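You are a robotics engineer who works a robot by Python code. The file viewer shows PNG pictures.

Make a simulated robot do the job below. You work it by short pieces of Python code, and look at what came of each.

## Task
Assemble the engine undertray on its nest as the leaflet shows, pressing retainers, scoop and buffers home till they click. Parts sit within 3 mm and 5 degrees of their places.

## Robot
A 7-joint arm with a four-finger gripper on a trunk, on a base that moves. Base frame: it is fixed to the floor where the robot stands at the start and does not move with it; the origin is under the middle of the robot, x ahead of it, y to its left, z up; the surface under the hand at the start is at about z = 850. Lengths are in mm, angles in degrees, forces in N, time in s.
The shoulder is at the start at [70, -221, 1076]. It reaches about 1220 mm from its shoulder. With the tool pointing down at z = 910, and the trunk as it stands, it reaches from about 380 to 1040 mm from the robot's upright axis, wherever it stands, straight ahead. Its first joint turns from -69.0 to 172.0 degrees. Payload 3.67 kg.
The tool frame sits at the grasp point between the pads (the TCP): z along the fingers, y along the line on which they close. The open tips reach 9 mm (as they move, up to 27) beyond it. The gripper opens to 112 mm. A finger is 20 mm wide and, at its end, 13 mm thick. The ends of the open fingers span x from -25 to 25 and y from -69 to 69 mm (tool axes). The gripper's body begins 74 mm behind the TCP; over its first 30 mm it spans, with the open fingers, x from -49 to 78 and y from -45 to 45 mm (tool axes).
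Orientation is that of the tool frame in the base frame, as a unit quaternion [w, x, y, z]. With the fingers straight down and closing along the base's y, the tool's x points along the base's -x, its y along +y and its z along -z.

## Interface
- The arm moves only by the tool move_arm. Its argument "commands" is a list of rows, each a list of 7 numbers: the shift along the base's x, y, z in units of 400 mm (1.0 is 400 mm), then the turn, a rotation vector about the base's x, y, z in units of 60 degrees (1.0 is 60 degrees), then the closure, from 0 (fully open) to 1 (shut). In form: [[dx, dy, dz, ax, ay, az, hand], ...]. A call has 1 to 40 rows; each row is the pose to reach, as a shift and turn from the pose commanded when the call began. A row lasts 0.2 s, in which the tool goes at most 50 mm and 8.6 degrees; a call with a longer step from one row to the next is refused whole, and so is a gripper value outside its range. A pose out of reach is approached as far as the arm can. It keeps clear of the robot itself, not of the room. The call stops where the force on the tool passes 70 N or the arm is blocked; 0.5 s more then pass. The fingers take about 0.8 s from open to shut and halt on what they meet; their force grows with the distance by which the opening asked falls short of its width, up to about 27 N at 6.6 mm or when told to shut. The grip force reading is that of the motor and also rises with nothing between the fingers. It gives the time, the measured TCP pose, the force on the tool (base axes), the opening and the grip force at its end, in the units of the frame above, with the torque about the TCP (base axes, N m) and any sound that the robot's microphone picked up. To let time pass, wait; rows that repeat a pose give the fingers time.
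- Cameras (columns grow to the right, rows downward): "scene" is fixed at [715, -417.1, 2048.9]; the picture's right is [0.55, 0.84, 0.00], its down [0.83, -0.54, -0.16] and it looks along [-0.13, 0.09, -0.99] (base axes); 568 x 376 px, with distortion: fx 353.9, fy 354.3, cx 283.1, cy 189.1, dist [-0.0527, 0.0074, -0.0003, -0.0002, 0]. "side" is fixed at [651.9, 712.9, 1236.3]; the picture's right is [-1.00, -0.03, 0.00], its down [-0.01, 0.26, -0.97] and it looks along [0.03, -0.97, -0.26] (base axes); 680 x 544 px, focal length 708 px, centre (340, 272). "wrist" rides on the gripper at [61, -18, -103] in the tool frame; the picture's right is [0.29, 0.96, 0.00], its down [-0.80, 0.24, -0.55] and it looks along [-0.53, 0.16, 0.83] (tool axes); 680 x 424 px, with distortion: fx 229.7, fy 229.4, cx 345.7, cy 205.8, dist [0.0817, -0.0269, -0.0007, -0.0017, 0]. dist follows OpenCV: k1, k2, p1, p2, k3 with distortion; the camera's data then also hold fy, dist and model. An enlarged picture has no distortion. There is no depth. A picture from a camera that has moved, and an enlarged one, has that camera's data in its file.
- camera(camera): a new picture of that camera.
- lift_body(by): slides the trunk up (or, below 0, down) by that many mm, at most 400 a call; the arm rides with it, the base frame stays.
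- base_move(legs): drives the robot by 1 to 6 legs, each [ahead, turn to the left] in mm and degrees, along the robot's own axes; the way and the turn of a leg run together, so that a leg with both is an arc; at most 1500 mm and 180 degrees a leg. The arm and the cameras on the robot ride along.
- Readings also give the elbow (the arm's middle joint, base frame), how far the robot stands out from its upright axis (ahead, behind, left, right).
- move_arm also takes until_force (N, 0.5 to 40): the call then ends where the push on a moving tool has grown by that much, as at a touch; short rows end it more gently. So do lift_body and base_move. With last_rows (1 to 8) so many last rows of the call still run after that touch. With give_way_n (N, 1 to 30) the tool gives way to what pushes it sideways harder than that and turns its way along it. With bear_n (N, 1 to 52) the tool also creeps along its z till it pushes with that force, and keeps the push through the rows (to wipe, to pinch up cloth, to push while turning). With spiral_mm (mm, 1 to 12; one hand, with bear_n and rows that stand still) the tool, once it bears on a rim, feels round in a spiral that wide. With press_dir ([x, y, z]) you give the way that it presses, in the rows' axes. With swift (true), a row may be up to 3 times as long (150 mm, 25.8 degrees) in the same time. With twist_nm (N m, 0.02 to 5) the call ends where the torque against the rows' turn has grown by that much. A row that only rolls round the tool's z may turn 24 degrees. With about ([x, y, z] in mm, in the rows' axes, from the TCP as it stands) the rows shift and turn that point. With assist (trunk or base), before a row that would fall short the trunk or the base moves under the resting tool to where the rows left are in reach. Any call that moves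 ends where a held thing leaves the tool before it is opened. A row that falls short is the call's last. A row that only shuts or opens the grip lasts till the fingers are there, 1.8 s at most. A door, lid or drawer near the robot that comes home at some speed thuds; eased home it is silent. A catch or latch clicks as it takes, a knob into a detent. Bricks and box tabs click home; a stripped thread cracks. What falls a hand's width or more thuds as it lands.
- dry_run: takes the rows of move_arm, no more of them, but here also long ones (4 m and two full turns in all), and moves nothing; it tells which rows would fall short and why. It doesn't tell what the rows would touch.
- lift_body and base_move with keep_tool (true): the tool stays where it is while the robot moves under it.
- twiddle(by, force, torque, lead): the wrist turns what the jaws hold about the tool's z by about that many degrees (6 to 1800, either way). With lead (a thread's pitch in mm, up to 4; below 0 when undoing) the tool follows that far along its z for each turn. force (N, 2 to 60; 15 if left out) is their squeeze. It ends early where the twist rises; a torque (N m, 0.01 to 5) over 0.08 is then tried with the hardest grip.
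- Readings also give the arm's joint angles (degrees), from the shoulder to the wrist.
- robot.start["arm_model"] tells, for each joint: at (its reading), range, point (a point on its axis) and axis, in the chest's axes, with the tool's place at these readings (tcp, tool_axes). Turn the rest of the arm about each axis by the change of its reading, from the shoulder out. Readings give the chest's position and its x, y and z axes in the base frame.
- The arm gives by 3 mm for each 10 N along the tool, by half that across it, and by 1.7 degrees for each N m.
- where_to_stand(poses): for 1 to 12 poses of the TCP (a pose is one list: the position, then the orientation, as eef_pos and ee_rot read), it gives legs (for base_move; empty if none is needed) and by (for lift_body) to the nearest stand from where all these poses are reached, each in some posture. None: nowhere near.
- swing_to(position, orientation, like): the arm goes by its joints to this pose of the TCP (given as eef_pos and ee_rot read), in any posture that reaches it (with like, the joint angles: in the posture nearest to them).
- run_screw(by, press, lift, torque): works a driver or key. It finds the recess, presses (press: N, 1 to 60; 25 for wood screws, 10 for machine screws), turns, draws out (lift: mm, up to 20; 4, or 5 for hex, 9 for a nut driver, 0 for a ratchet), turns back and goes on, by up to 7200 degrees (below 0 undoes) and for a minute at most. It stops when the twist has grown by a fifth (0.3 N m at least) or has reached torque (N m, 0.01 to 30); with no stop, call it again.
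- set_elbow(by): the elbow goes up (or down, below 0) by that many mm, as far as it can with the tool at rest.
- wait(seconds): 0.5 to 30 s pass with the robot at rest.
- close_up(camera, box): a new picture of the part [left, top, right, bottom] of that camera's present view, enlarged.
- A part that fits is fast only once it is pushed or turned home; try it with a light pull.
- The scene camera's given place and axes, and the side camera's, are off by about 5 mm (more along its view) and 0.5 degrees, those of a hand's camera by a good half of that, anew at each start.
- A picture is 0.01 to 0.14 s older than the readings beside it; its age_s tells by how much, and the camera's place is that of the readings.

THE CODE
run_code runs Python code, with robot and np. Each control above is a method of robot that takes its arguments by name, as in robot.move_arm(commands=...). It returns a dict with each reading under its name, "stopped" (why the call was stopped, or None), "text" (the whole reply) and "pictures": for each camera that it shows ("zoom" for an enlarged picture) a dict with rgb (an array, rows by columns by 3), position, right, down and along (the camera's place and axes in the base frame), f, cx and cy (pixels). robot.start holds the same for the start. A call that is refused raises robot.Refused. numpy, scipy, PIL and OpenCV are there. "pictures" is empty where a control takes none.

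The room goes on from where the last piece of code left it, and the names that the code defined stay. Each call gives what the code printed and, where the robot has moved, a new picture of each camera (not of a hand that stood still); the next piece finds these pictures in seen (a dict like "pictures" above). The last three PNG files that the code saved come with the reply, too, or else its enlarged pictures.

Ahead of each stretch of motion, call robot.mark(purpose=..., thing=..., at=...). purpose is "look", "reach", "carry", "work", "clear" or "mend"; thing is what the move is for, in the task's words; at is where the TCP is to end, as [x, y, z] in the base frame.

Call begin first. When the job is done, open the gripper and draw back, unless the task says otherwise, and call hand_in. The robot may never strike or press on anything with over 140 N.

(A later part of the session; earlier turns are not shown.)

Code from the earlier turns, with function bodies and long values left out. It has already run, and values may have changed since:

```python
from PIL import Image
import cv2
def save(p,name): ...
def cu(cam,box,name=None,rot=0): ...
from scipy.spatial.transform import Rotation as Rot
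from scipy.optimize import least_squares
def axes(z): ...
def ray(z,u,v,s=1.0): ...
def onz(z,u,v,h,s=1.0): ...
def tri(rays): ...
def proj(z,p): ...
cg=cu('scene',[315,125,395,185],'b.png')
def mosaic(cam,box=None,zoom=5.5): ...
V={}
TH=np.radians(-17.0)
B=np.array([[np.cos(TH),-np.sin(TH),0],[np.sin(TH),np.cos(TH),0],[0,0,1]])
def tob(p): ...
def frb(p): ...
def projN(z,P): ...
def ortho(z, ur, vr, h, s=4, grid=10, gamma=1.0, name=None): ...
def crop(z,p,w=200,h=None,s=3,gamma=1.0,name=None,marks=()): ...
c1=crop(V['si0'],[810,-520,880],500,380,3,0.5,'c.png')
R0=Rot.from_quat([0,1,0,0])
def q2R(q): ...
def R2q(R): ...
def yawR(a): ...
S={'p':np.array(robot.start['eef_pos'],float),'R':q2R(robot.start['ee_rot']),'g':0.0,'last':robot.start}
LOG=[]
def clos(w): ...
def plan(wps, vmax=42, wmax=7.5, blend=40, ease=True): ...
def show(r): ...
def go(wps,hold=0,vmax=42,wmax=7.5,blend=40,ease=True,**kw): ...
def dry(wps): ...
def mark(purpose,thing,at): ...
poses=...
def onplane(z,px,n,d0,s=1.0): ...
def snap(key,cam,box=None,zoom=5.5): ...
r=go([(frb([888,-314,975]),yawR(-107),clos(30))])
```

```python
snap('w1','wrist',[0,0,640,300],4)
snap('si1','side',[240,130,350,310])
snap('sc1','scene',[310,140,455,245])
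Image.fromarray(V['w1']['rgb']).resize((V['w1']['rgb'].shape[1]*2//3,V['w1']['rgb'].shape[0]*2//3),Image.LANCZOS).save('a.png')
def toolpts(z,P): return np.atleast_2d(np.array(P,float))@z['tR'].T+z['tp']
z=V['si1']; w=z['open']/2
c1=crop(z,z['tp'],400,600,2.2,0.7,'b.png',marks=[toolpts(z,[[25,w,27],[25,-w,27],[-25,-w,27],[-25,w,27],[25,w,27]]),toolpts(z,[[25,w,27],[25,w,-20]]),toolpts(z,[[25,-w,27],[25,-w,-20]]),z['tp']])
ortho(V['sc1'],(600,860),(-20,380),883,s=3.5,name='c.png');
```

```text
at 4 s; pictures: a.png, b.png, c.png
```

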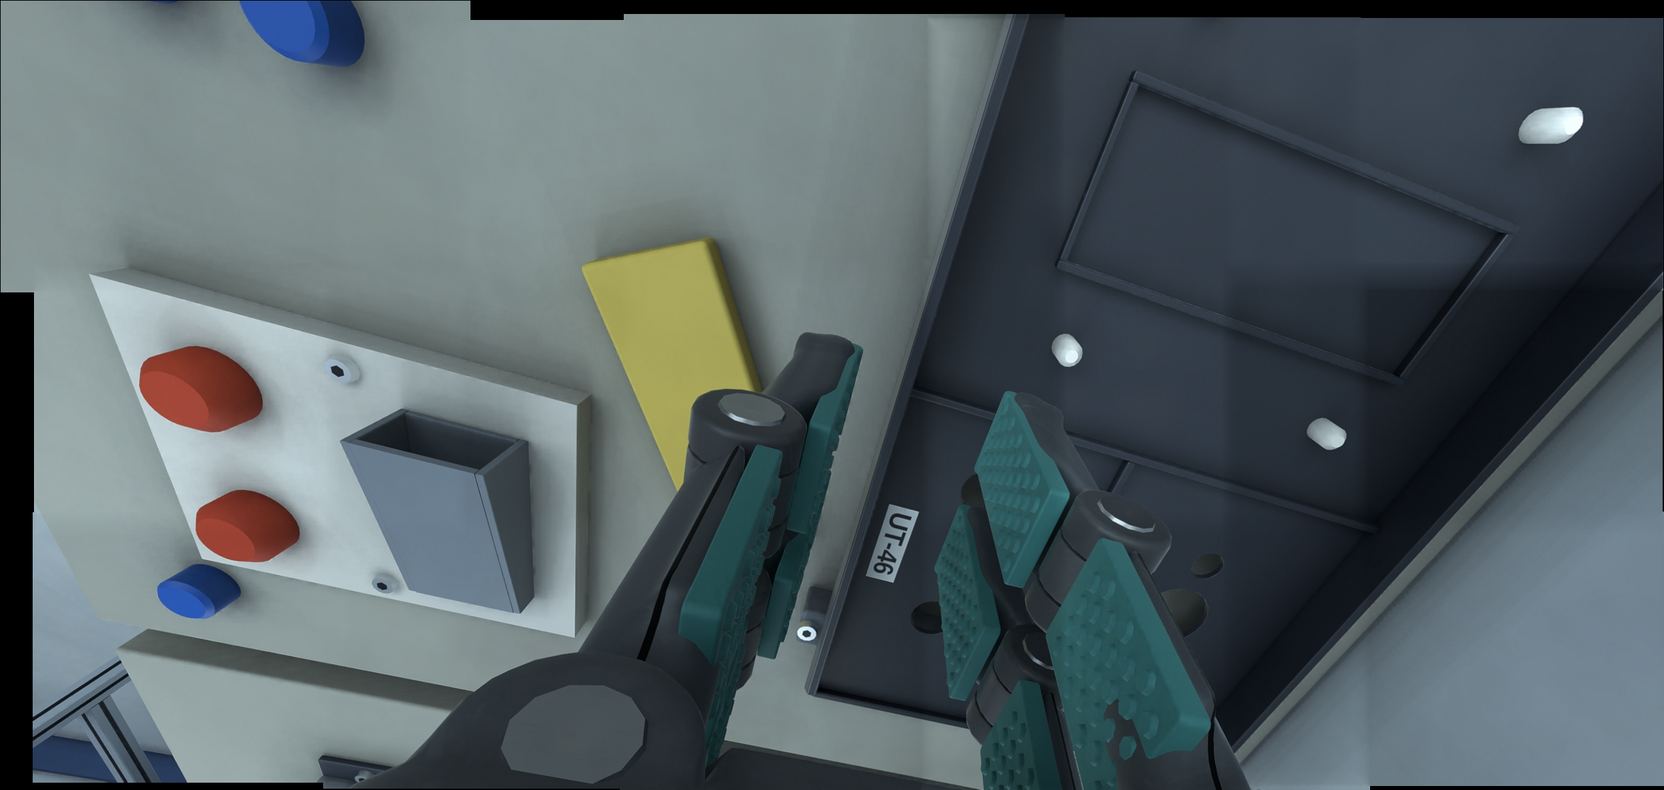

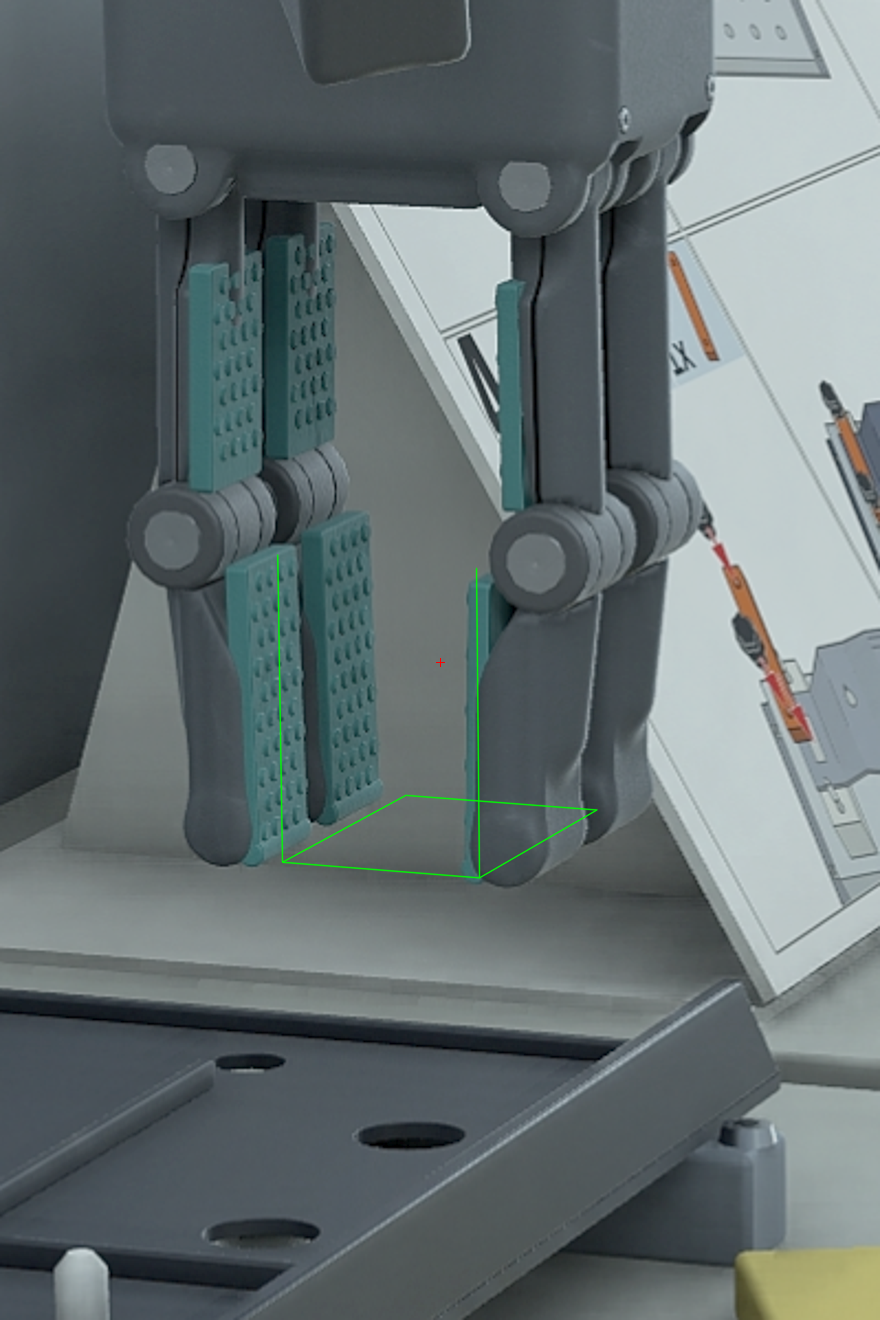

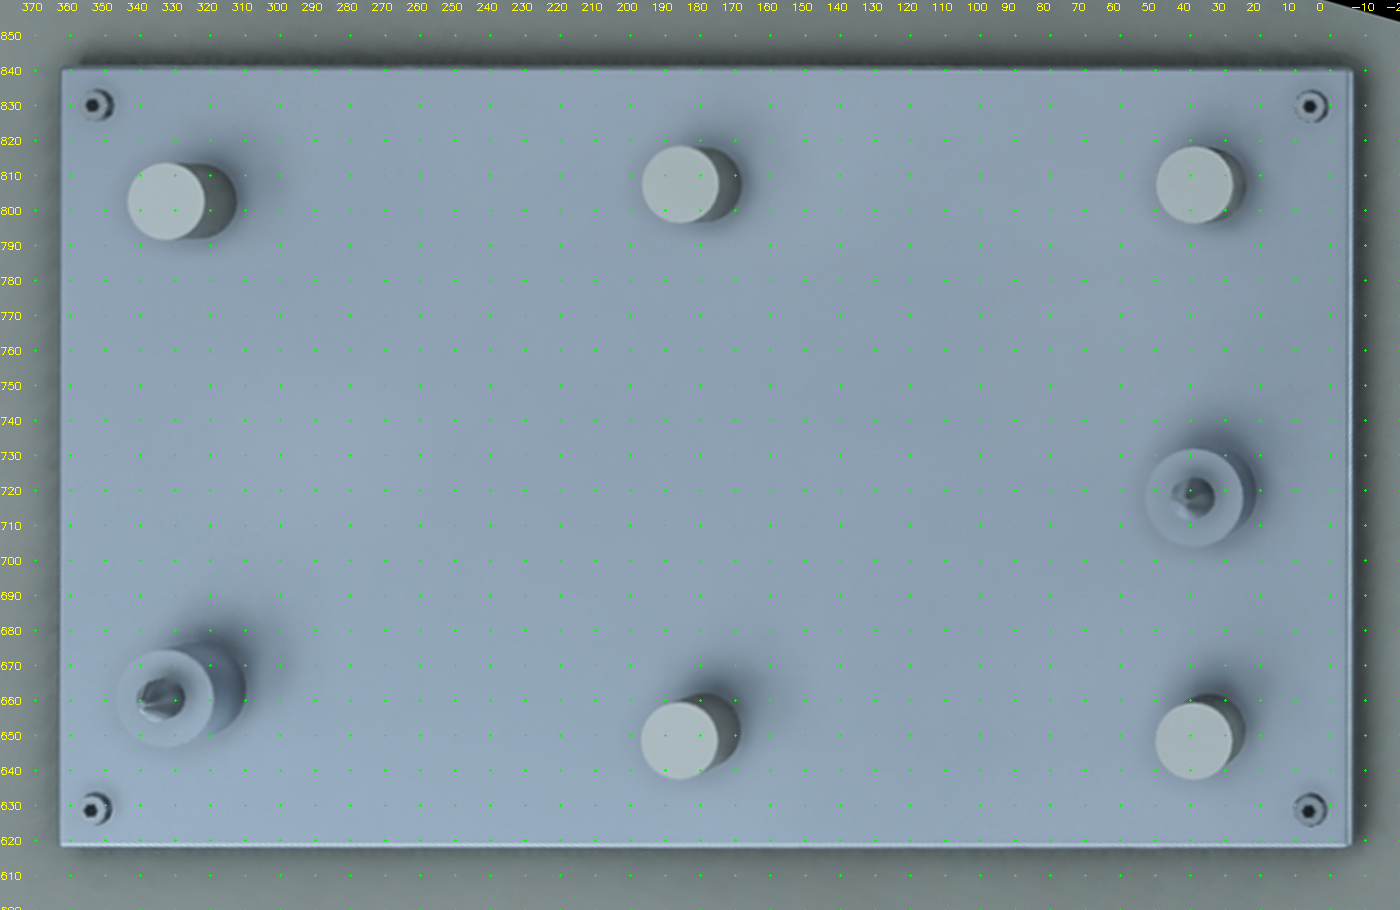

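```python
from scipy import ndimage as ndi
from scipy.optimize import minimize
CAL={'scene':np.zeros(6),'side':np.zeros(6),'wrist':np.zeros(6)}
def cal(z,C=None):
    c=(C or CAL)[z['cam']]; A=axes(z); zz=dict(z)
    A2=A@Rot.from_rotvec(np.radians(c[3:])).as_matrix()
    zz.update(position=np.array(z['position'])+A@c[:3],right=A2[:,0],down=A2[:,1],along=A2[:,2]); return zz
def patch(z,c,half,s):
    c=np.array(c,float); return ortho(z,(c[0]-half,c[0]+half),(c[1]-half,c[1]+half),c[2],s=s,grid=0)
def fitcirc(z,c,rad,search=4.0,dr=0.06,arc=None):
    # c in bench coords; returns bench centre on plane z=c[2]
    half=rad*1.25+search+1; s=110/half
    im=patch(z,c,half,s); n=im.shape[0]
    f=np.sqrt(im.astype(np.float32)+4)
    gx=np.stack([ndi.gaussian_filter(f[...,k],1.2,order=(0,1)) for k in range(3)],-1); gy=np.stack([ndi.gaussian_filter(f[...,k],1.2,order=(1,0)) for k in range(3)],-1)
    a=np.linspace(0,2*np.pi,90,endpoint=False) if arc is None else np.radians(np.linspace(arc[0],arc[1],70))
    ca,sa=np.cos(a),np.sin(a)
    def sc(X):
        X=np.atleast_2d(X); x=(X[:,0:1]+X[:,2:3]*ca).astype(np.float32); y=(X[:,1:2]+X[:,2:3]*sa).astype(np.float32)
        GX=cv2.remap(gx,x,y,cv2.INTER_CUBIC); GY=cv2.remap(gy,x,y,cv2.INTER_CUBIC)
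        gn=np.linalg.norm(GX*ca[None,:,None]+GY*sa[None,:,None],axis=-1); gt=np.linalg.norm(-GX*sa[None,:,None]+GY*ca[None,:,None],axis=-1)
        return np.sqrt(np.maximum(gn-0.7*gt,0)+1e-3).mean(1)
    c0=half*s-0.5; g=np.linspace(-search*s,search*s,min(81,int(2*search*s)+1))
    X=np.array([[c0+i,c0+j,rad*s*k] for i in g for j in g for k in (1-dr,1,1+dr)])
    x=X[np.argmax(sc(X))]
    x=minimize(lambda x:-sc(x)[0]+max(0,abs(x[2]/(rad*s)-1)-dr*1.3)*10,x,method='Nelder-Mead',options=dict(initial_simplex=np.r_[[x],x+0.7*np.eye(3)],xatol=0.01)).x
    cv2.circle(im,(int(x[0]*16),int(x[1]*16)),int(x[2]*16),(0,255,0),1,cv2.LINE_AA,4)
    return np.array([c[0]-(x[1]-c0)/s,c[1]-(x[0]-c0)/s,c[2]]),x[2]/s,cv2.resize(im,(200,200))
def sheet(ims,name,n=7):
    ims=list(ims); h,w=ims[0].shape[:2]
    while len(ims)%n and len(ims)>n: ims.append(np.zeros((h,w,3),np.uint8))
    Image.fromarray(np.vstack([np.hstack(ims[i:i+n]) for i in range(0,len(ims),n)])).save(name)
FE={'r1':([648.5,39,883],11),'r2':([648.5,186,883],11),'r3':([802.6,332.6,883],11),'r4':([807.5,185.6,883],11),'r5':([807.3,38.8,883],11),
'pA':([718.2,39,883],14),'pB':([660.8,332.8,883],14),
'hA':([975.3,-447.7,874],6.4),'hB':([918,-154,874],6.4),'hb1':([931,-345.4,874],9.2),'hb2':([931,-410,874],9.2),'hs1':([1030,-350.2,874],6.3),'hs0':([1030,-378,874],15),'hs2':([1030,-406,874],4.3),
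'c1':([826.5,-71.5,866],9),'c2':([701.5,-267.2,866],9),'c3':([657,-266,866],9),'c4':([611,-502,866],9),
'u1':([652.5,-390.5,881],10),'u2':([652.5,-450,881],10),
'k1':([697.5,-370,866],2),'k2':([697.5,-469.5,866],2),'k3':([880.5,-191.7,874],2),'k4':([880.5,-434.7,874],2),
'sh1':([723,-78,852.5],5),'sh2':([717,-171,852.5],5),'sh3':([624,-71.5,852.5],5),'sh4':([618,-165,852.5],5),
't1':([936,-192.6,887],2.2),'t2':([936,-286,887],2.2),'t3':([1035,-286,887],2.2),'t4':([1035,-192.6,887],2.2)}
OBS={}
def observe(pairs,name='a.png',search=4.0,store=True):
    ims=[];out={}
    for vk,fs in pairs:
        z=cal(V[vk])
        for f in fs.split():
            c,rr,im=fitcirc(z,FE[f][0],FE[f][1],search)
            if store: OBS[(vk,f)]=projN(z,frb(c))
            out[(vk,f)]=c
            im=(255*(im/255.)**0.7).astype(np.uint8)
            cv2.putText(im,f'{vk} {f} r{rr:.1f}',(2,12),0,0.45,(255,255,0),1); cv2.putText(im,f'{c[0]:.1f} {c[1]:.1f}',(2,195),0,0.45,(255,255,0),1); ims.append(im)
    sheet(ims,name); return out
observe([('sc1','r1 r2 r3 r4 r5 pA pB'),('sc0','hA hB hb1 hb2 hs0 hs1 hs2 c1 c2 c3 c4 u1 u2 k1 k2 k3 k4 sh1 sh2 sh3 sh4 t1 t2 t3 t4')],'a.png');
observe([('si0','r1 r2 r3 r4 r5 pA pB hA hB hb1 hb2 hs0 hs1 hs2 c1 c2 c3 c4 u1 u2 sh1 sh3')],'b.png',8);
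observe([('w0','r1 r2 r3 r4 r5 pA sh1 sh2 sh3 hb1 hs0 hs1'),('w1','c2 c4 u1 u2 k1 k2 k4 t2 t3 t4 hs1')],'c.png',6);
```

```text
at 4 s; pictures: a.png, b.png, c.png
```

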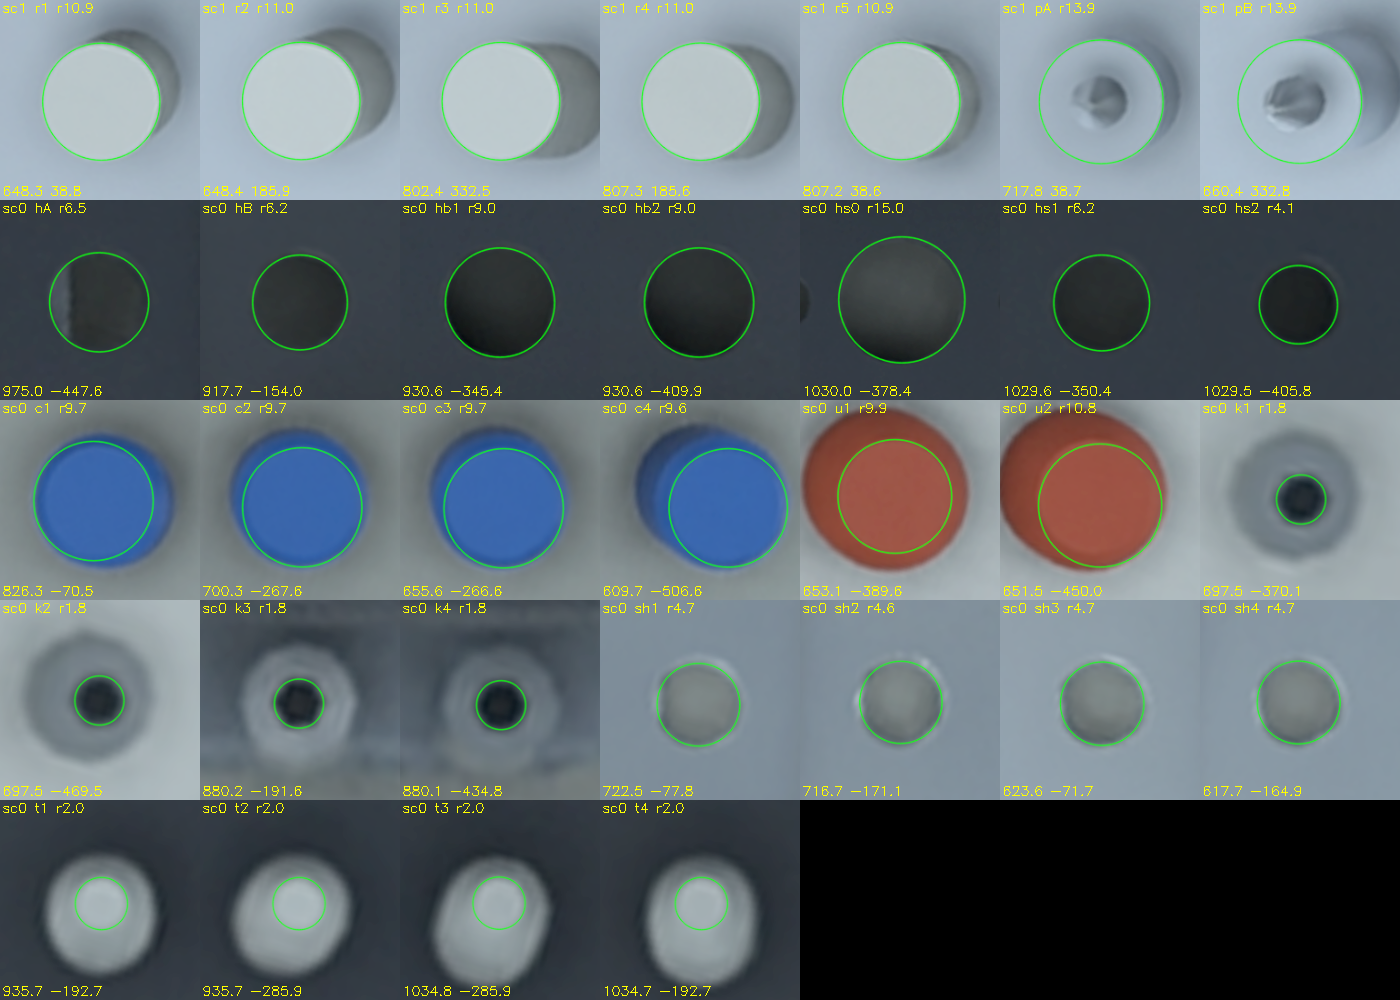

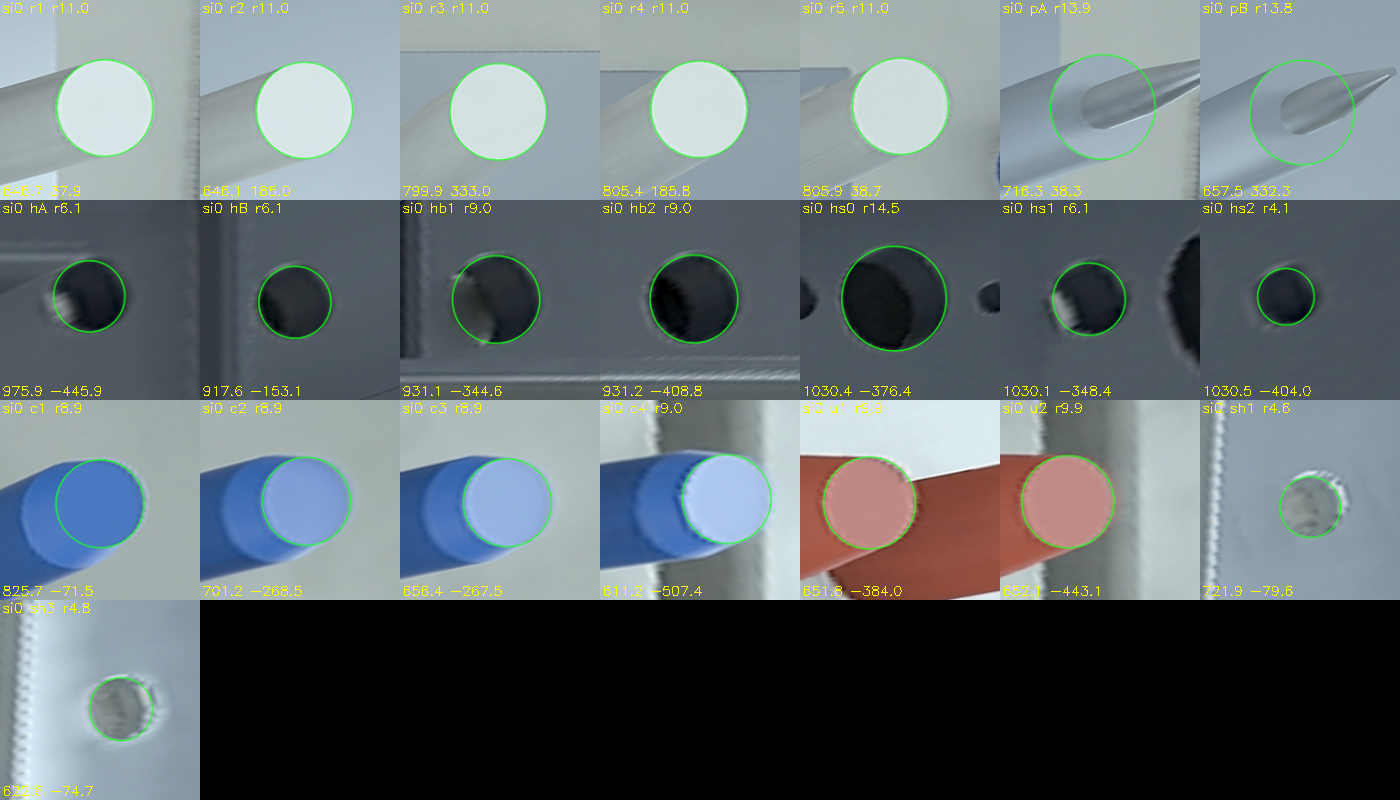

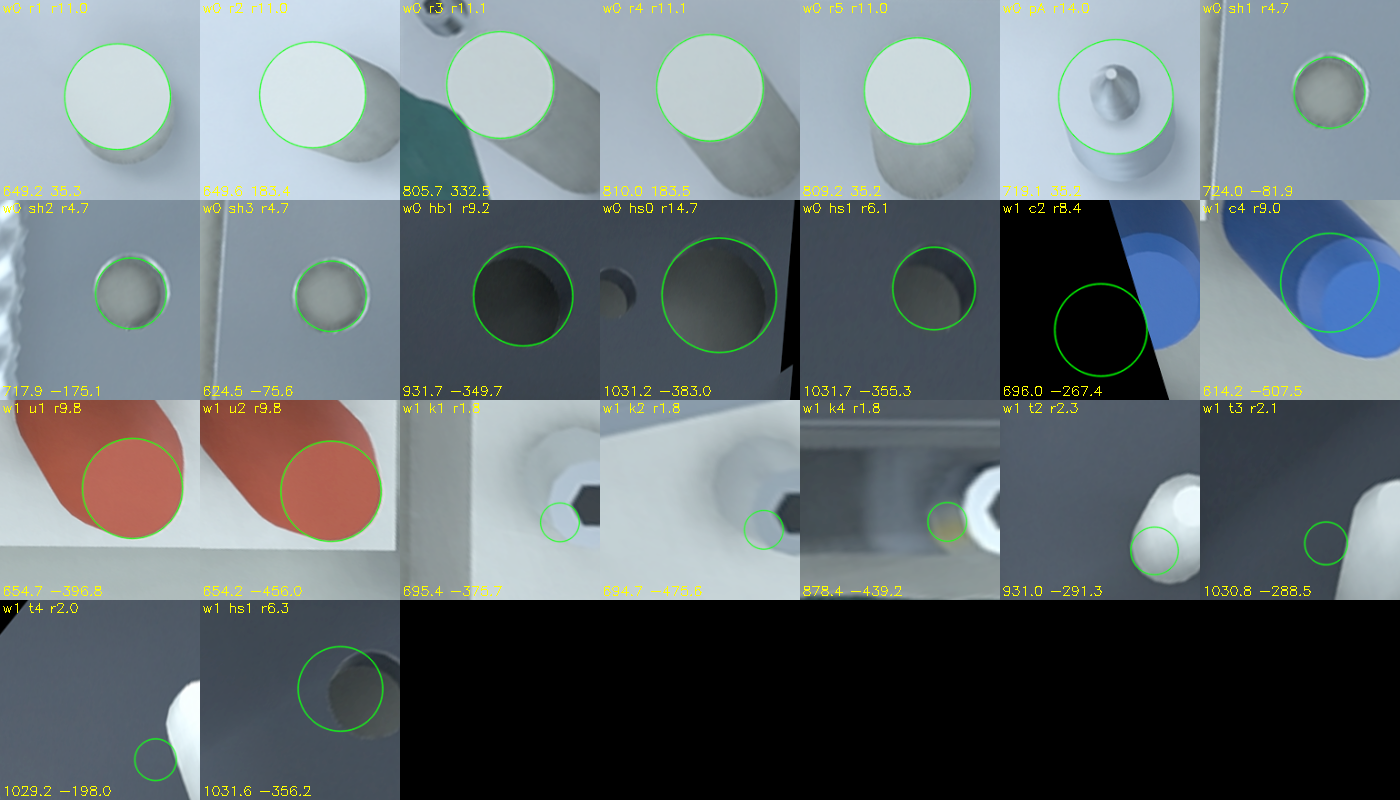

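```python
FE['c4']=([611,-506,866],9)
for k in [('sc0','c1'),('sc0','c2'),('sc0','c3'),('sc0','c4'),('sc0','u2'),('w1','c2')]: OBS.pop(k,None)
observe([('w1','c4 u1 u2 k1 k2 k4 t2 t3 t4 hs1')],'c.png',11);
def toolview(z,M):
    # camera expressed so that 'bench' coords = M @ tool coords
    A=axes(z); T=B@M@z['tR'].T; zz=dict(z); A2=T@A
    zz.update(position=T@(np.array(z['position'])-z['tp']),right=A2[:,0],down=A2[:,1],along=A2[:,2]); return zz
MX=np.array([[0,0,-1],[0,1,0],[1,0,0]],float)  # (u,v,h)=(-z,y,x)
MY=np.array([[0,0,-1],[-1,0,0],[0,1,0]],float) # (u,v,h)=(-z,-x,y)
print(np.linalg.det(MX),np.linalg.det(MY))
TOBS={}
def tobserve(items,name,search=7):
    ims=[]
    for vk,f,p,rad,M in items:
        zz=toolview(cal(V[vk]),M); c,rr,im=fitcirc(zz,M@np.array(p,float),rad,search,dr=0.1); TOBS[(vk,f)]=projN(zz,frb(c)); t=M.T@c
        im=(255*(im/255.)**0.7).astype(np.uint8)
        cv2.putText(im,f'{vk} {f} r{rr:.1f}',(2,12),0,0.45,(255,255,0),1); cv2.putText(im,'%.1f %.1f %.1f'%tuple(t),(2,195),0,0.45,(255,255,0),1); ims.append(im)
    sheet(ims,name)
items=[('si1','P+',[27,29,-70],4.1,MX),('si1','P-',[27,-29,-70],4.1,MX),('si1','D1+',[27,29,-20],4.1,MX),('si1','D1-',[27,-29,-20],4.1,MX),
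('w1','P-',[27,-29,-70],4.1,MX),('w1','D1+',[27,29,-20],4.1,MX),('w1','D1-',[27,-29,-20],4.1,MX),('w0','D0-',[27,-69,-38],4.1,MX),('w0','D0+',[27,69,-38],4.1,MX),
('sig0','S++',[19,42,-82],1.1,MY),('sig0','S-+',[-19,42,-82],1.1,MY),('sc0','S+-',[19,-42,-82],2,MY),('sc0','S--',[-19,-42,-82],2,MY)]
snap('w1b','wrist',[440,280,570,380],4)
items.append(('w1b','P+',[27,29,-70],4.1,MX))
tobserve(items,'a.png',9)
```

```text
1.0 1.0
at 4 s; pictures: c.png, a.png
```

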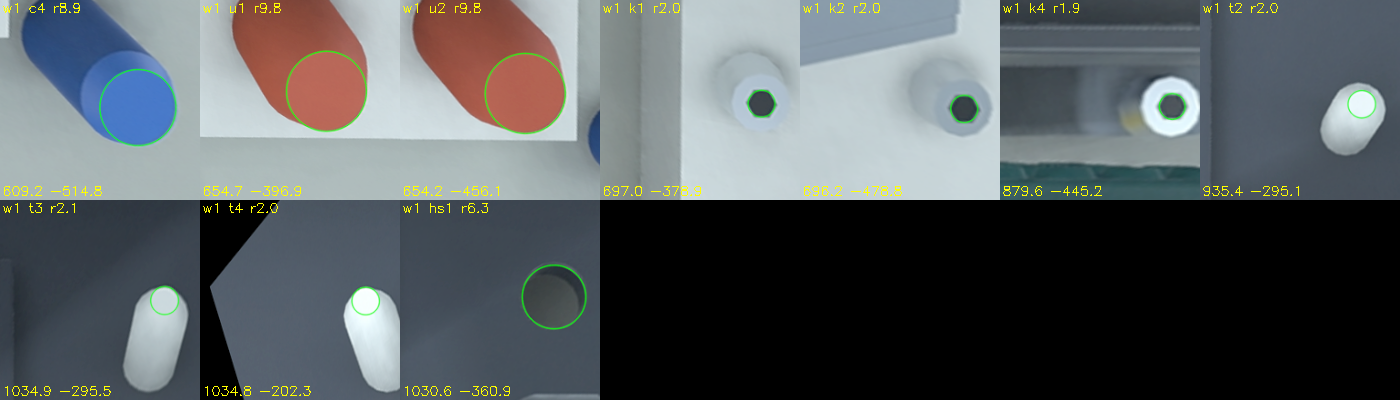

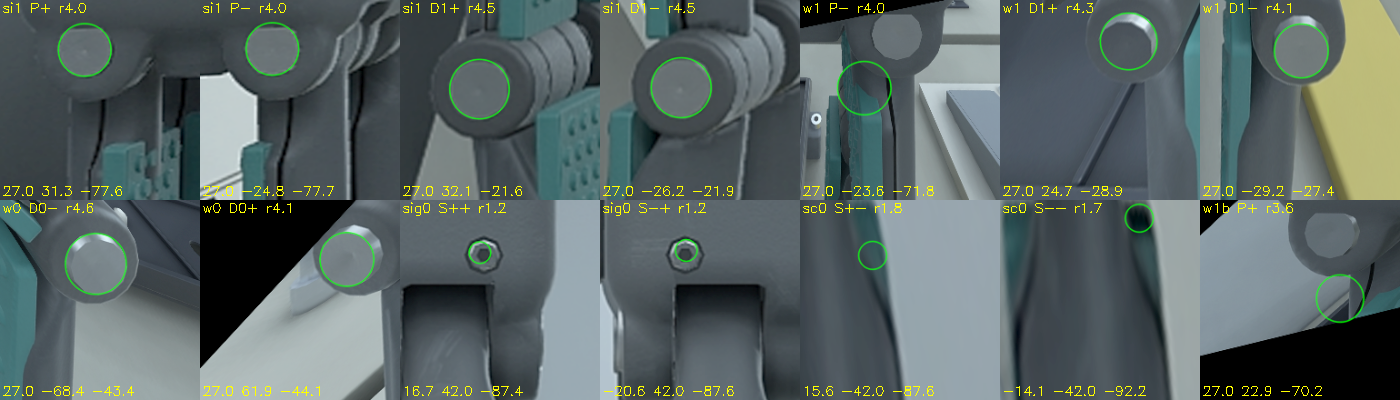

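```python
TOBS.clear()
items=[('si1','P+',[27,31,-77],4.1,MX),('si1','P-',[27,-25,-77],4.1,MX),('si1','D1+',[27,32,-22],4.3,MX),('si1','D1-',[27,-26,-22],4.3,MX),
('w1','P-',[27,-28.6,-80],3.8,MX),('w1b','P+',[27,24.3,-80],3.8,MX),('w1','D1+',[27,25,-28],3.7,MX),('w1','D1-',[27,-29.2,-27],3.7,MX),('w0','D0-',[27,-68.4,-43],3.7,MX),('w0','D0+',[27,62.3,-44],3.7,MX),
('sig0','S++',[16.4,42,-87.2],1.8,MY),('sig0','S-+',[-20.6,42,-87.2],1.8,MY)]
tobserve(items,'a.png',1.2)
def transfer(zs,px,s,zd):
    o,d=ray(zs,px[0],px[1],s); return projN(zd,o+d*500)
TOBS[('sc0','S+-')]=transfer(cg,(346,189),1.6,V['sc0']); TOBS[('sc0','S--')]=transfer(cg,(443,328),1.6,V['sc0'])
TOBS[('si1','S+-')]=transfer(c1,(626,120),1,V['si1']); TOBS[('si1','S--')]=transfer(c1,(711,86),1,V['si1'])
TP={'P':[25.5,28,-77.5],'S':[18.5,37,-87],'D1':[25.5,29,-22],'D0':[25.5,69,-40]}
def tpt(f,T):
    if f[0]=='S': return np.array(T['S'])*[1 if f[1]=='+' else -1,1 if f[2]=='+' else -1,1]
    return np.array(T[f[:-1]])*[1,1 if f[-1]=='+' else -1,1]
SAMEZ=[['r1','r2','r3','r4','r5','pA','pB'],['hA','hB','hb1','hb2','hs0','hs1','hs2'],['c1','c2','c3','c4'],['u1','u2'],['k1','k2'],['k3','k4'],['sh1','sh2','sh3','sh4'],['t1','t2','t3','t4']]
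def BA(verbose=True,zprior=True):
    fs=sorted({f for _,f in OBS}); ts=sorted(TP); cams=['scene','side','wrist']
    vks=sorted({v for v,_ in OBS}|{v for v,_ in TOBS})
    pk={v:tuple(V[v]['tp']) for v in vks}; poses=sorted(set(pk.values()))
    x0=np.r_[np.concatenate([CAL[c] for c in cams]),np.concatenate([FE[f][0] for f in fs]),np.concatenate([TP[t] for t in ts]),np.zeros(6*len(poses))]
    A0={v:axes(V[v]) for v in vks}
    def unpack(x):
        C={c:x[6*i:6*i+6] for i,c in enumerate(cams)}; o=18
        F={f:x[o+3*i:o+3*i+3] for i,f in enumerate(fs)}; o+=3*len(fs)
        T={t:x[o+3*i:o+3*i+3] for i,t in enumerate(ts)}; o+=3*len(ts)
        E={p:x[o+6*i:o+6*i+6] for i,p in enumerate(poses)}
        return C,F,T,E
    def res(x,rep=False):
        C,F,T,E=unpack(x); out=[]; cam={}; tl={}
        RC={c:Rot.from_rotvec(np.radians(C[c][3:])).as_matrix() for c in cams}; RE={p:Rot.from_rotvec(np.radians(E[p][3:])).as_matrix() for p in poses}
        for v in vks:
            z=V[v]; p=z['position']+A0[v]@C[z['cam']][:3]; A=A0[v]@RC[z['cam']]; Re=RE[pk[v]]; e=E[pk[v]][:3]
            if z['cam']=='wrist': p=z['tp']+e+Re@(p-z['tp']); A=Re@A
            cam[v]=(p,A); tl[v]=(z['tp']+e,Re@z['tR'])
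        def one(v,P,px,key,sig):
            z=V[v]; q=(P-cam[v][0])@cam[v][1]; d=np.array([(px[0]-z['cx'])/z['f'],(px[1]-z['cy'])/z['f'],1]); d/=np.linalg.norm(d)
            e=q-d*(q@d); out.extend(e/sig)
            if rep and np.linalg.norm(e)>0.35: print(key,e)
        for (v,f),px in OBS.items(): one(v,B@F[f],px,(v,f),0.15)
        for (v,f),px in TOBS.items(): one(v,tl[v][0]+tl[v][1]@tpt(f,T),px,(v,f),0.15)
        for c in cams:
            k=0.6 if c=='wrist' else 1; out.extend(C[c][:3]/(4*k)); out.extend(C[c][3:]/(0.4*k))
        for p in poses: out.extend(E[p][:3]/0.3); out.extend(E[p][3:]/0.06)
        for g in SAMEZ:
            zz=np.array([F[f][2] for f in g if f in F]); out.extend((zz-zz.mean())/0.05)
        for f in fs: out.extend((F[f]-FE[f][0])/30)
        if zprior: out.append((T['D1'][2]+22.3)/0.4)
        for t in ts:
            if t[0]=='D': out.append((T[t][0]-T['D1'][0])/0.05); out.append((np.linalg.norm(T[t][1:]-T['P'][1:])-np.linalg.norm(T['D1'][1:]-T['P'][1:]))/0.05)
        return np.array(out)
    s=least_squares(res,x0,loss='soft_l1',x_scale='jac'); res(s.x,True); C,F,T,E=unpack(s.x)
    for c in cams: CAL[c]=C[c].copy()
    for f in fs: FE[f]=(F[f].copy(),FE[f][1])
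    for t in ts: TP[t]=T[t].copy()
    print('cost',s.cost,CAL,TP)
    for p in poses: print([v for v in vks if pk[v]==p],E[p])
    if verbose:
        for f in fs: print(f,F[f])
BA()
```

```text
('sc1', 'r2') [-0.17  0.3   0.06]
('sc0', 'hs1') [-0.01  0.89 -0.35]
('sc0', 'u1') [-0.5  -1.29  0.01]
('si0', 'pB') [ 0.04  0.74 -0.21]
('si0', 'hB') [ 0.39 -0.93  0.09]
('si0', 'hs2') [0.53 0.21 0.07]
('si0', 'u1') [-0.45 -0.    0.06]
('w0', 'r2') [ 0.27  0.29 -0.01]
('w0', 'r5') [-0.54 -0.06 -0.13]
('w0', 'pA') [-0.38  0.06 -0.04]
('w1', 'hs1') [ 0.04 -0.87  0.01]
('w0', 'D0-') [0.98 0.15 0.97]
('sc0', 'S+-') [-0.03  1.43  0.19]
('sc0', 'S--') [-0.86  0.04  0.18]
('si1', 'S+-') [-2.83 -0.06 -0.1 ]
('si1', 'S--') [-2.38  0.15 -0.03]
cost 155.263156702194 {'scene': array([-18.36,  25.84,  -6.04,   1.2 ,   0.55,  -0.28]), 'side': array([-1.31,  2.91, -1.37,  0.15,  0.18,  0.07]), 'wrist': array([ 1.58, -1.38, -0.77,  0.31,  0.05, -0.26])} {'P': array([ 27.37,  28.  , -78.34]), 'S': array([ 19.23,  37.68, -87.19]), 'D1': array([ 27.33,  29.02, -22.3 ]), 'D0': array([ 27.34,  68.63, -39.71])}
['sc0', 'si0', 'sig0', 'w0'] [ 0.02 -0.02 -0.17 -0.07  0.01 -0.04]
['sc1', 'si1', 'w1', 'w1b'] [-0.03  0.06  0.17  0.    0.08  0.06]
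c1 [825.33 -75.49 864.65]
c2 [ 699.88 -273.88  864.65]
c3 [ 654.82 -272.6   864.65]
c4 [ 608.8  -515.23  864.65]
hA [ 975.26 -452.69  873.32]
hB [ 917.83 -159.79  873.29]
hb1 [ 930.75 -351.24  873.29]
hb2 [ 930.83 -415.49  873.31]
hs0 [1030.17 -383.65  873.32]
hs1 [1030.41 -356.01  873.31]
hs2 [1029.61 -410.8   873.32]
k1 [ 697.95 -376.83  866.66]
k2 [ 698.26 -475.95  866.67]
k3 [ 880.19 -197.88  875.46]
k4 [ 880.64 -440.16  875.46]
pA [716.22  33.95 880.87]
pB [656.85 332.56 880.9 ]
r1 [646.02  34.   880.87]
r2 [645.63 182.74 880.88]
r3 [800.59 331.3  880.89]
r4 [806.02 182.59 880.88]
r5 [806.41  33.98 880.88]
sh1 [721.14 -83.49 850.91]
sh2 [ 715.7  -177.32  850.9 ]
sh3 [621.34 -77.58 850.92]
sh4 [ 615.99 -171.41  850.91]
t1 [ 935.94 -198.98  886.69]
t2 [ 935.92 -292.01  886.68]
t3 [1034.76 -291.66  886.69]
t4 [1034.63 -198.63  886.69]
u1 [ 651.77 -397.66  877.7 ]
u2 [ 651.52 -458.    877.69]
at 4 s; pictures: a.png
```

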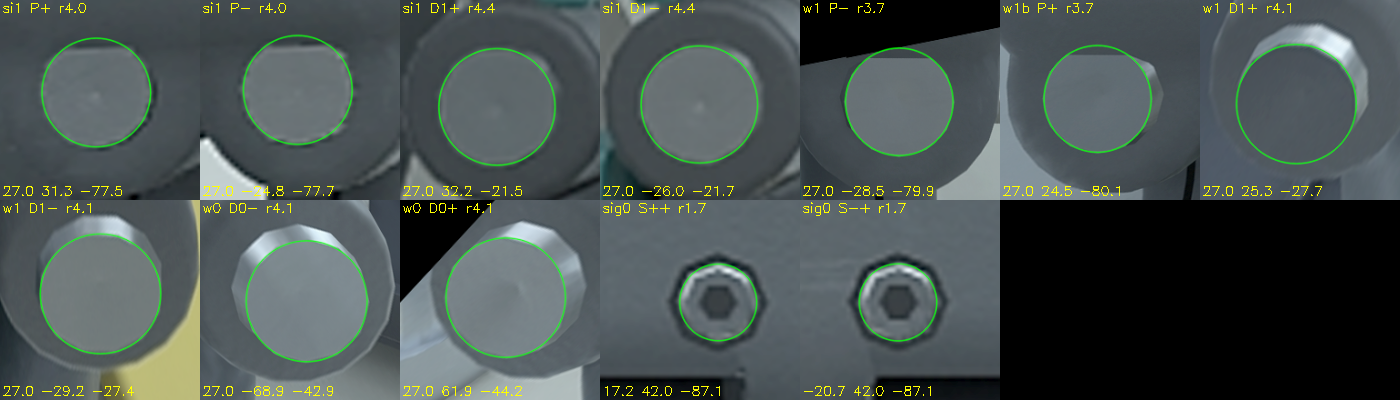

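```python
for c in CAL: CAL[c]=np.zeros(6)
TOBS[('sc0','U+-')]=TOBS.pop(('sc0','S+-')); TOBS[('sc0','U--')]=TOBS.pop(('sc0','S--'))
TP['U']=[19,35,-131]
def tpt(f,T):
    if f[0] in 'SU': return np.array(T[f[0]])*[1 if f[1]=='+' else -1,1 if f[2]=='+' else -1,1]
    return np.array(T[f[:-1]])*[1,1 if f[-1]=='+' else -1,1]
tobserve([('sig0','U++',[16.4,42,-129],1.8,MY),('sig0','U-+',[-20.6,42,-129],1.8,MY)],'a.png',5)
OBS.pop(('sc0','u1'))
BA()
```

```text
('w0', 'D0-') [0.98 0.22 0.99]
cost 27.275441617089974 {'scene': array([-5.21, -2.25, -7.25, -0.11, -0.06, -0.09]), 'side': array([-1.09,  0.93, -0.07,  0.06,  0.17,  0.09]), 'wrist': array([ 1.59, -0.93, -0.44,  0.37, -0.02, -0.22])} {'P': array([ 26.84,  27.97, -78.29]), 'S': array([ 18.96,  40.64, -87.27]), 'D1': array([ 26.82,  28.99, -22.27]), 'D0': array([ 26.83,  68.58, -39.68]), 'U': array([  18.96,   41.53, -129.12])}
['sc0', 'si0', 'sig0', 'w0'] [ 0.   -0.02 -0.09 -0.05 -0.01 -0.06]
['sc1', 'si1', 'w1', 'w1b'] [0.01 0.03 0.07 0.01 0.06 0.07]
c1 [825.82 -77.08 864.53]
c2 [ 700.09 -274.65  864.53]
c3 [ 655.05 -273.4   864.53]
c4 [ 608.85 -514.98  864.53]
hA [ 976.25 -455.66  872.55]
hB [ 917.93 -159.79  872.56]
hb1 [ 931.18 -352.71  872.56]
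hb2 [ 931.29 -417.71  872.55]
hs0 [1031.37 -385.86  872.54]
hs1 [1031.17 -357.66  872.56]
hs2 [1031.15 -413.48  872.55]
k1 [ 696.41 -377.95  864.64]
k2 [ 696.49 -478.07  864.64]
k3 [ 880.17 -197.79  872.54]
k4 [ 880.54 -442.91  872.54]
pA [716.08  33.97 881.57]
pB [657.83 329.91 881.57]
r1 [646.08  33.94 881.57]
r2 [645.98 181.89 881.57]
r3 [800.86 329.95 881.57]
r4 [805.98 182.01 881.57]
r5 [806.1   34.05 881.57]
sh1 [721.1  -83.56 851.44]
sh2 [ 715.46 -177.37  851.44]
sh3 [621.46 -77.61 851.46]
sh4 [ 615.78 -171.34  851.45]
t1 [ 936.18 -198.78  884.82]
t2 [ 936.34 -292.74  884.82]
t3 [1036.27 -292.6   884.82]
t4 [1036.11 -198.64  884.82]
u1 [ 651.46 -397.96  877.54]
u2 [ 651.55 -457.95  877.54]
at 4 s; pictures: a.png
```

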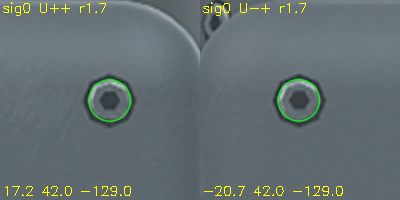

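```python
a=ortho(cal(V['w1']),(875,935),(-350,-290),876.5,s=10,grid=5,gamma=0.6)
b=ortho(cal(V['sc0']),(875,935),(-350,-290),876.5,s=10,grid=5,gamma=0.6)
c=ortho(cal(V['w1']),(875,935),(-350,-290),892.5,s=10,grid=5,gamma=0.6)
d=ortho(cal(V['si0']),(875,935),(-350,-290),892.5,s=10,grid=5,gamma=0.6)
sheet([a,b,c,d],'a.png',2)
z=cal(V['si1']); w=z['open']/2
c1=crop(z,z['tp']-[0,0,15],260,200,4,0.7,'b.png',marks=[toolpts(z,[[25,w,27],[25,-w,27],[-25,-w,27],[-25,w,27],[25,w,27]]),toolpts(z,[[25,w,27],[25,w,-20]]),toolpts(z,[[25,-w,27],[25,-w,-20]]),toolpts(z,[[25,-w-14,27],[25,w+14,27]]),z['tp']])
```

```text
at 4 s; pictures: a.png, b.png
```

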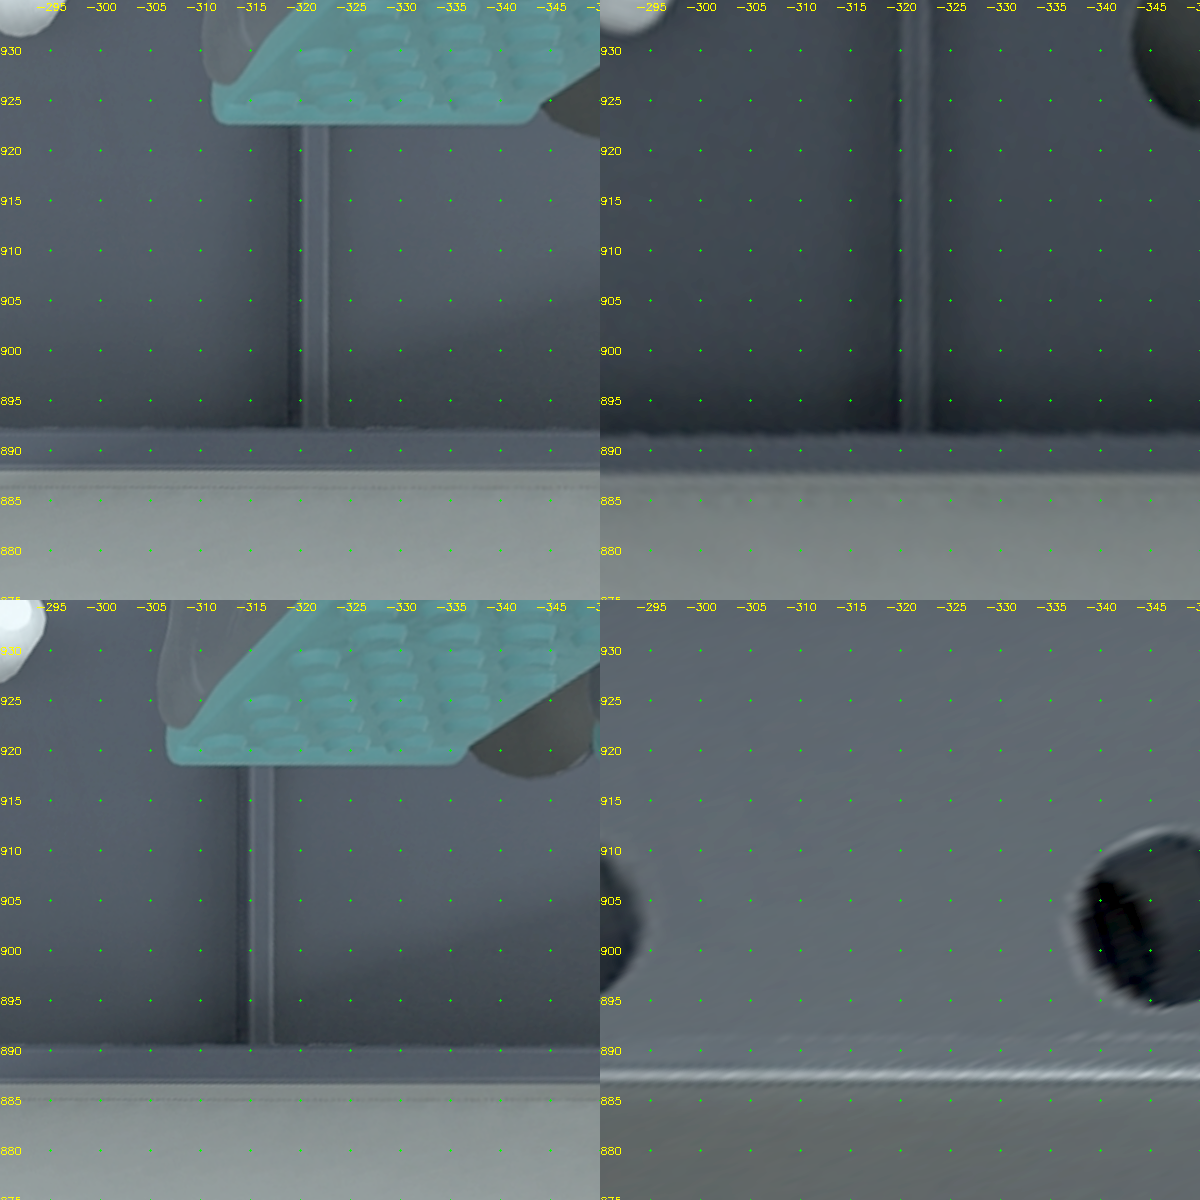

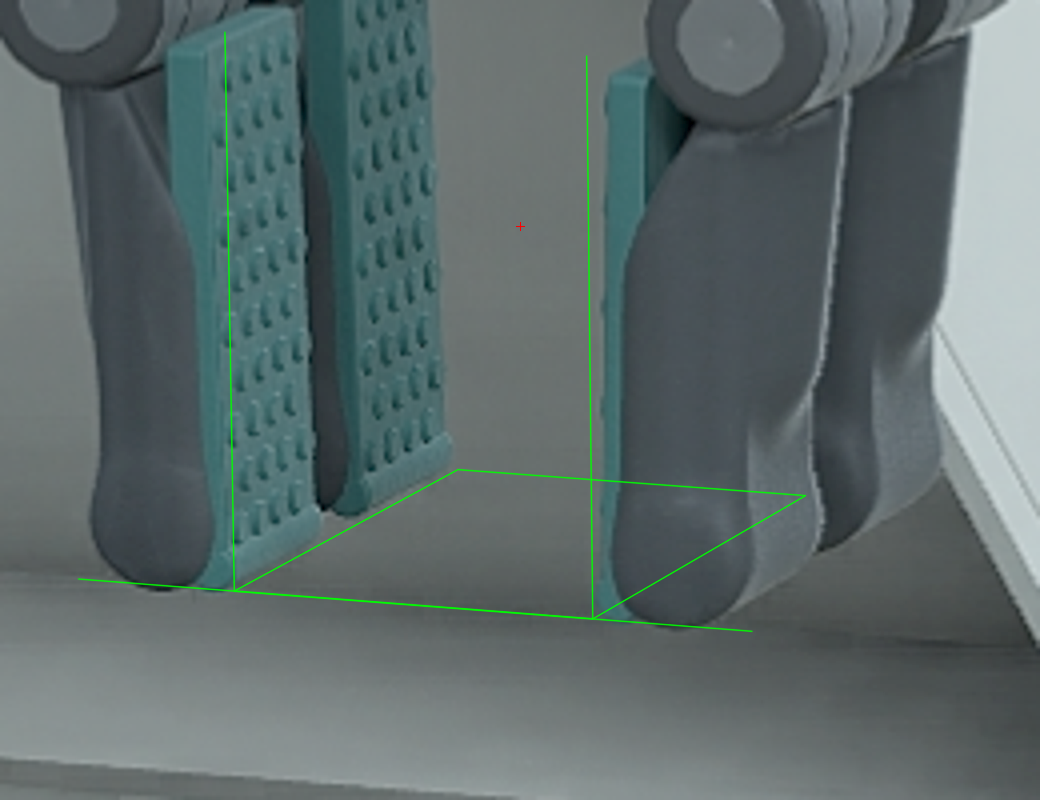

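```python
def tipz(w): return -78.3+np.sqrt(56**2-(w/2+13.1-28)**2)+49.6
def cur(): return np.array(S['last']['eef_pos'],float)
def curR(): return q2R(S['last']['ee_rot'])
def corr(p,k=1.0): return np.array(p,float)+k*(S['p']-cur())
mark('reach','undertray',frb([888.3,-321.6,900.3]))
r=go([(frb([888.3,-320.6,910]),None,clos(17))],vmax=30)
e=tob(cur())-[888.3,-321.6,910]; print(e)
if np.abs(e).max()<2:
    r=go([(corr(frb([888.3,-321.6,900.3])),)],vmax=6,until_force=6)
```

```text
t 5.5 pos [755.7, -565.8, 909.8] bench [ 888.1  -320.13  909.8 ] ypr [-107.15   -0.02    0.16] F [0.0, 0.2, -0.3] T [-0.01, 0.0, -0.01] open 18.2 gf 0.0 stop None
   {'joint angles': [137.6, 14.0, -24.5, 88.1, 9.3, -48.6, 73.6], "joints allow a turn about the tool's z of": [130.0, -290.0]}
[-0.2   1.47 -0.2 ]
t 7.2 pos [755.0, -567.6, 899.1] bench [ 887.96 -322.06  899.1 ] ypr [-107.15   -0.02    0.16] F [-0.1, -0.1, 0.1] T [0.02, -0.01, -0.06] open 18.2 gf 0.0 stop None
   {'joint angles': [137.0, 14.2, -24.4, 88.1, 9.4, -47.8, 73.5], "joints allow a turn about the tool's z of": [130.0, -290.0]}
at 7 s; pictures: scene, wrist, side
```

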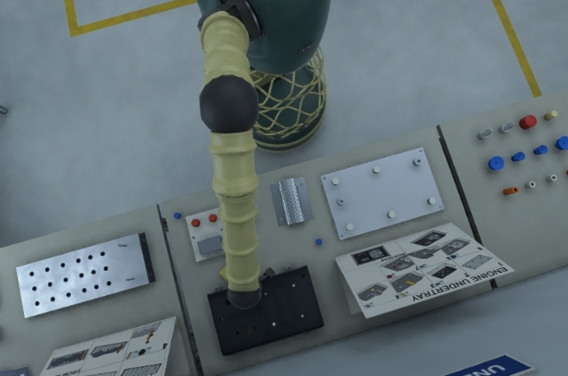

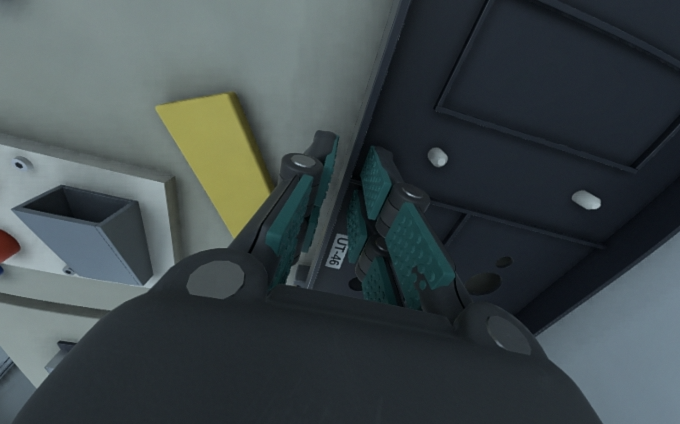

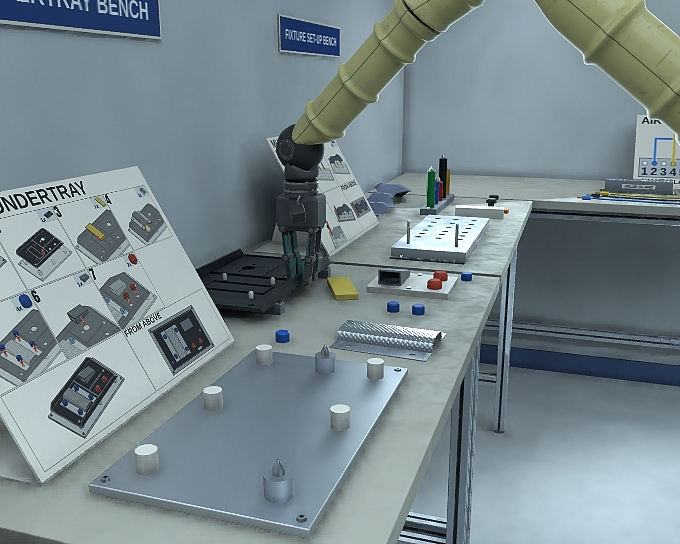

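```python
snap('w2','wrist',[0,80,620,310],3.5)
observe([('w2','k1 t2 t3 hs1')],'a.png',2.5)
def grip(g,n=1):
    r=robot.move_arm(commands=[[0,0,0,0,0,0,g]]*n); S['g']=g; S['last']=r; show(r); return r
r=grip(1.0,2)
pg=cur(); Rg=curR()
mark('carry','undertray',frb([628,167.6,911]))
r=go([(S['p']+[0,0,45],)],vmax=12)
```

```text
t 8.0 pos [754.5, -567.6, 899.5] bench [ 887.48 -322.2   899.5 ] ypr [-106.99   -0.02    0.16] F [0.9, -0.4, 0.4] T [0.1, -0.04, 0.1] open 4.1 gf 24.3 stop None
   {'mean force': [-0.13, 0.06, -0.05], 'joint angles': [137.0, 14.3, -24.4, 88.2, 9.4, -47.8, 73.4], "joints allow a turn about the tool's z of": [130.0, -290.0]}
t 9.5 pos [755.6, -569.3, 943.6] bench [ 889.03 -323.51  943.6 ] ypr [-106.99    0.28   -0.2 ] F [0.1, 0.2, -3.2] T [0.03, 0.3, 0.02] open 4.1 gf 25.1 stop None
   {'joint angles': [139.6, 12.9, -25.7, 87.4, 9.0, -51.6, 73.8], "joints allow a turn about the tool's z of": [130.0, -290.0]}
at 9 s; pictures: scene, wrist, side, a.png
```

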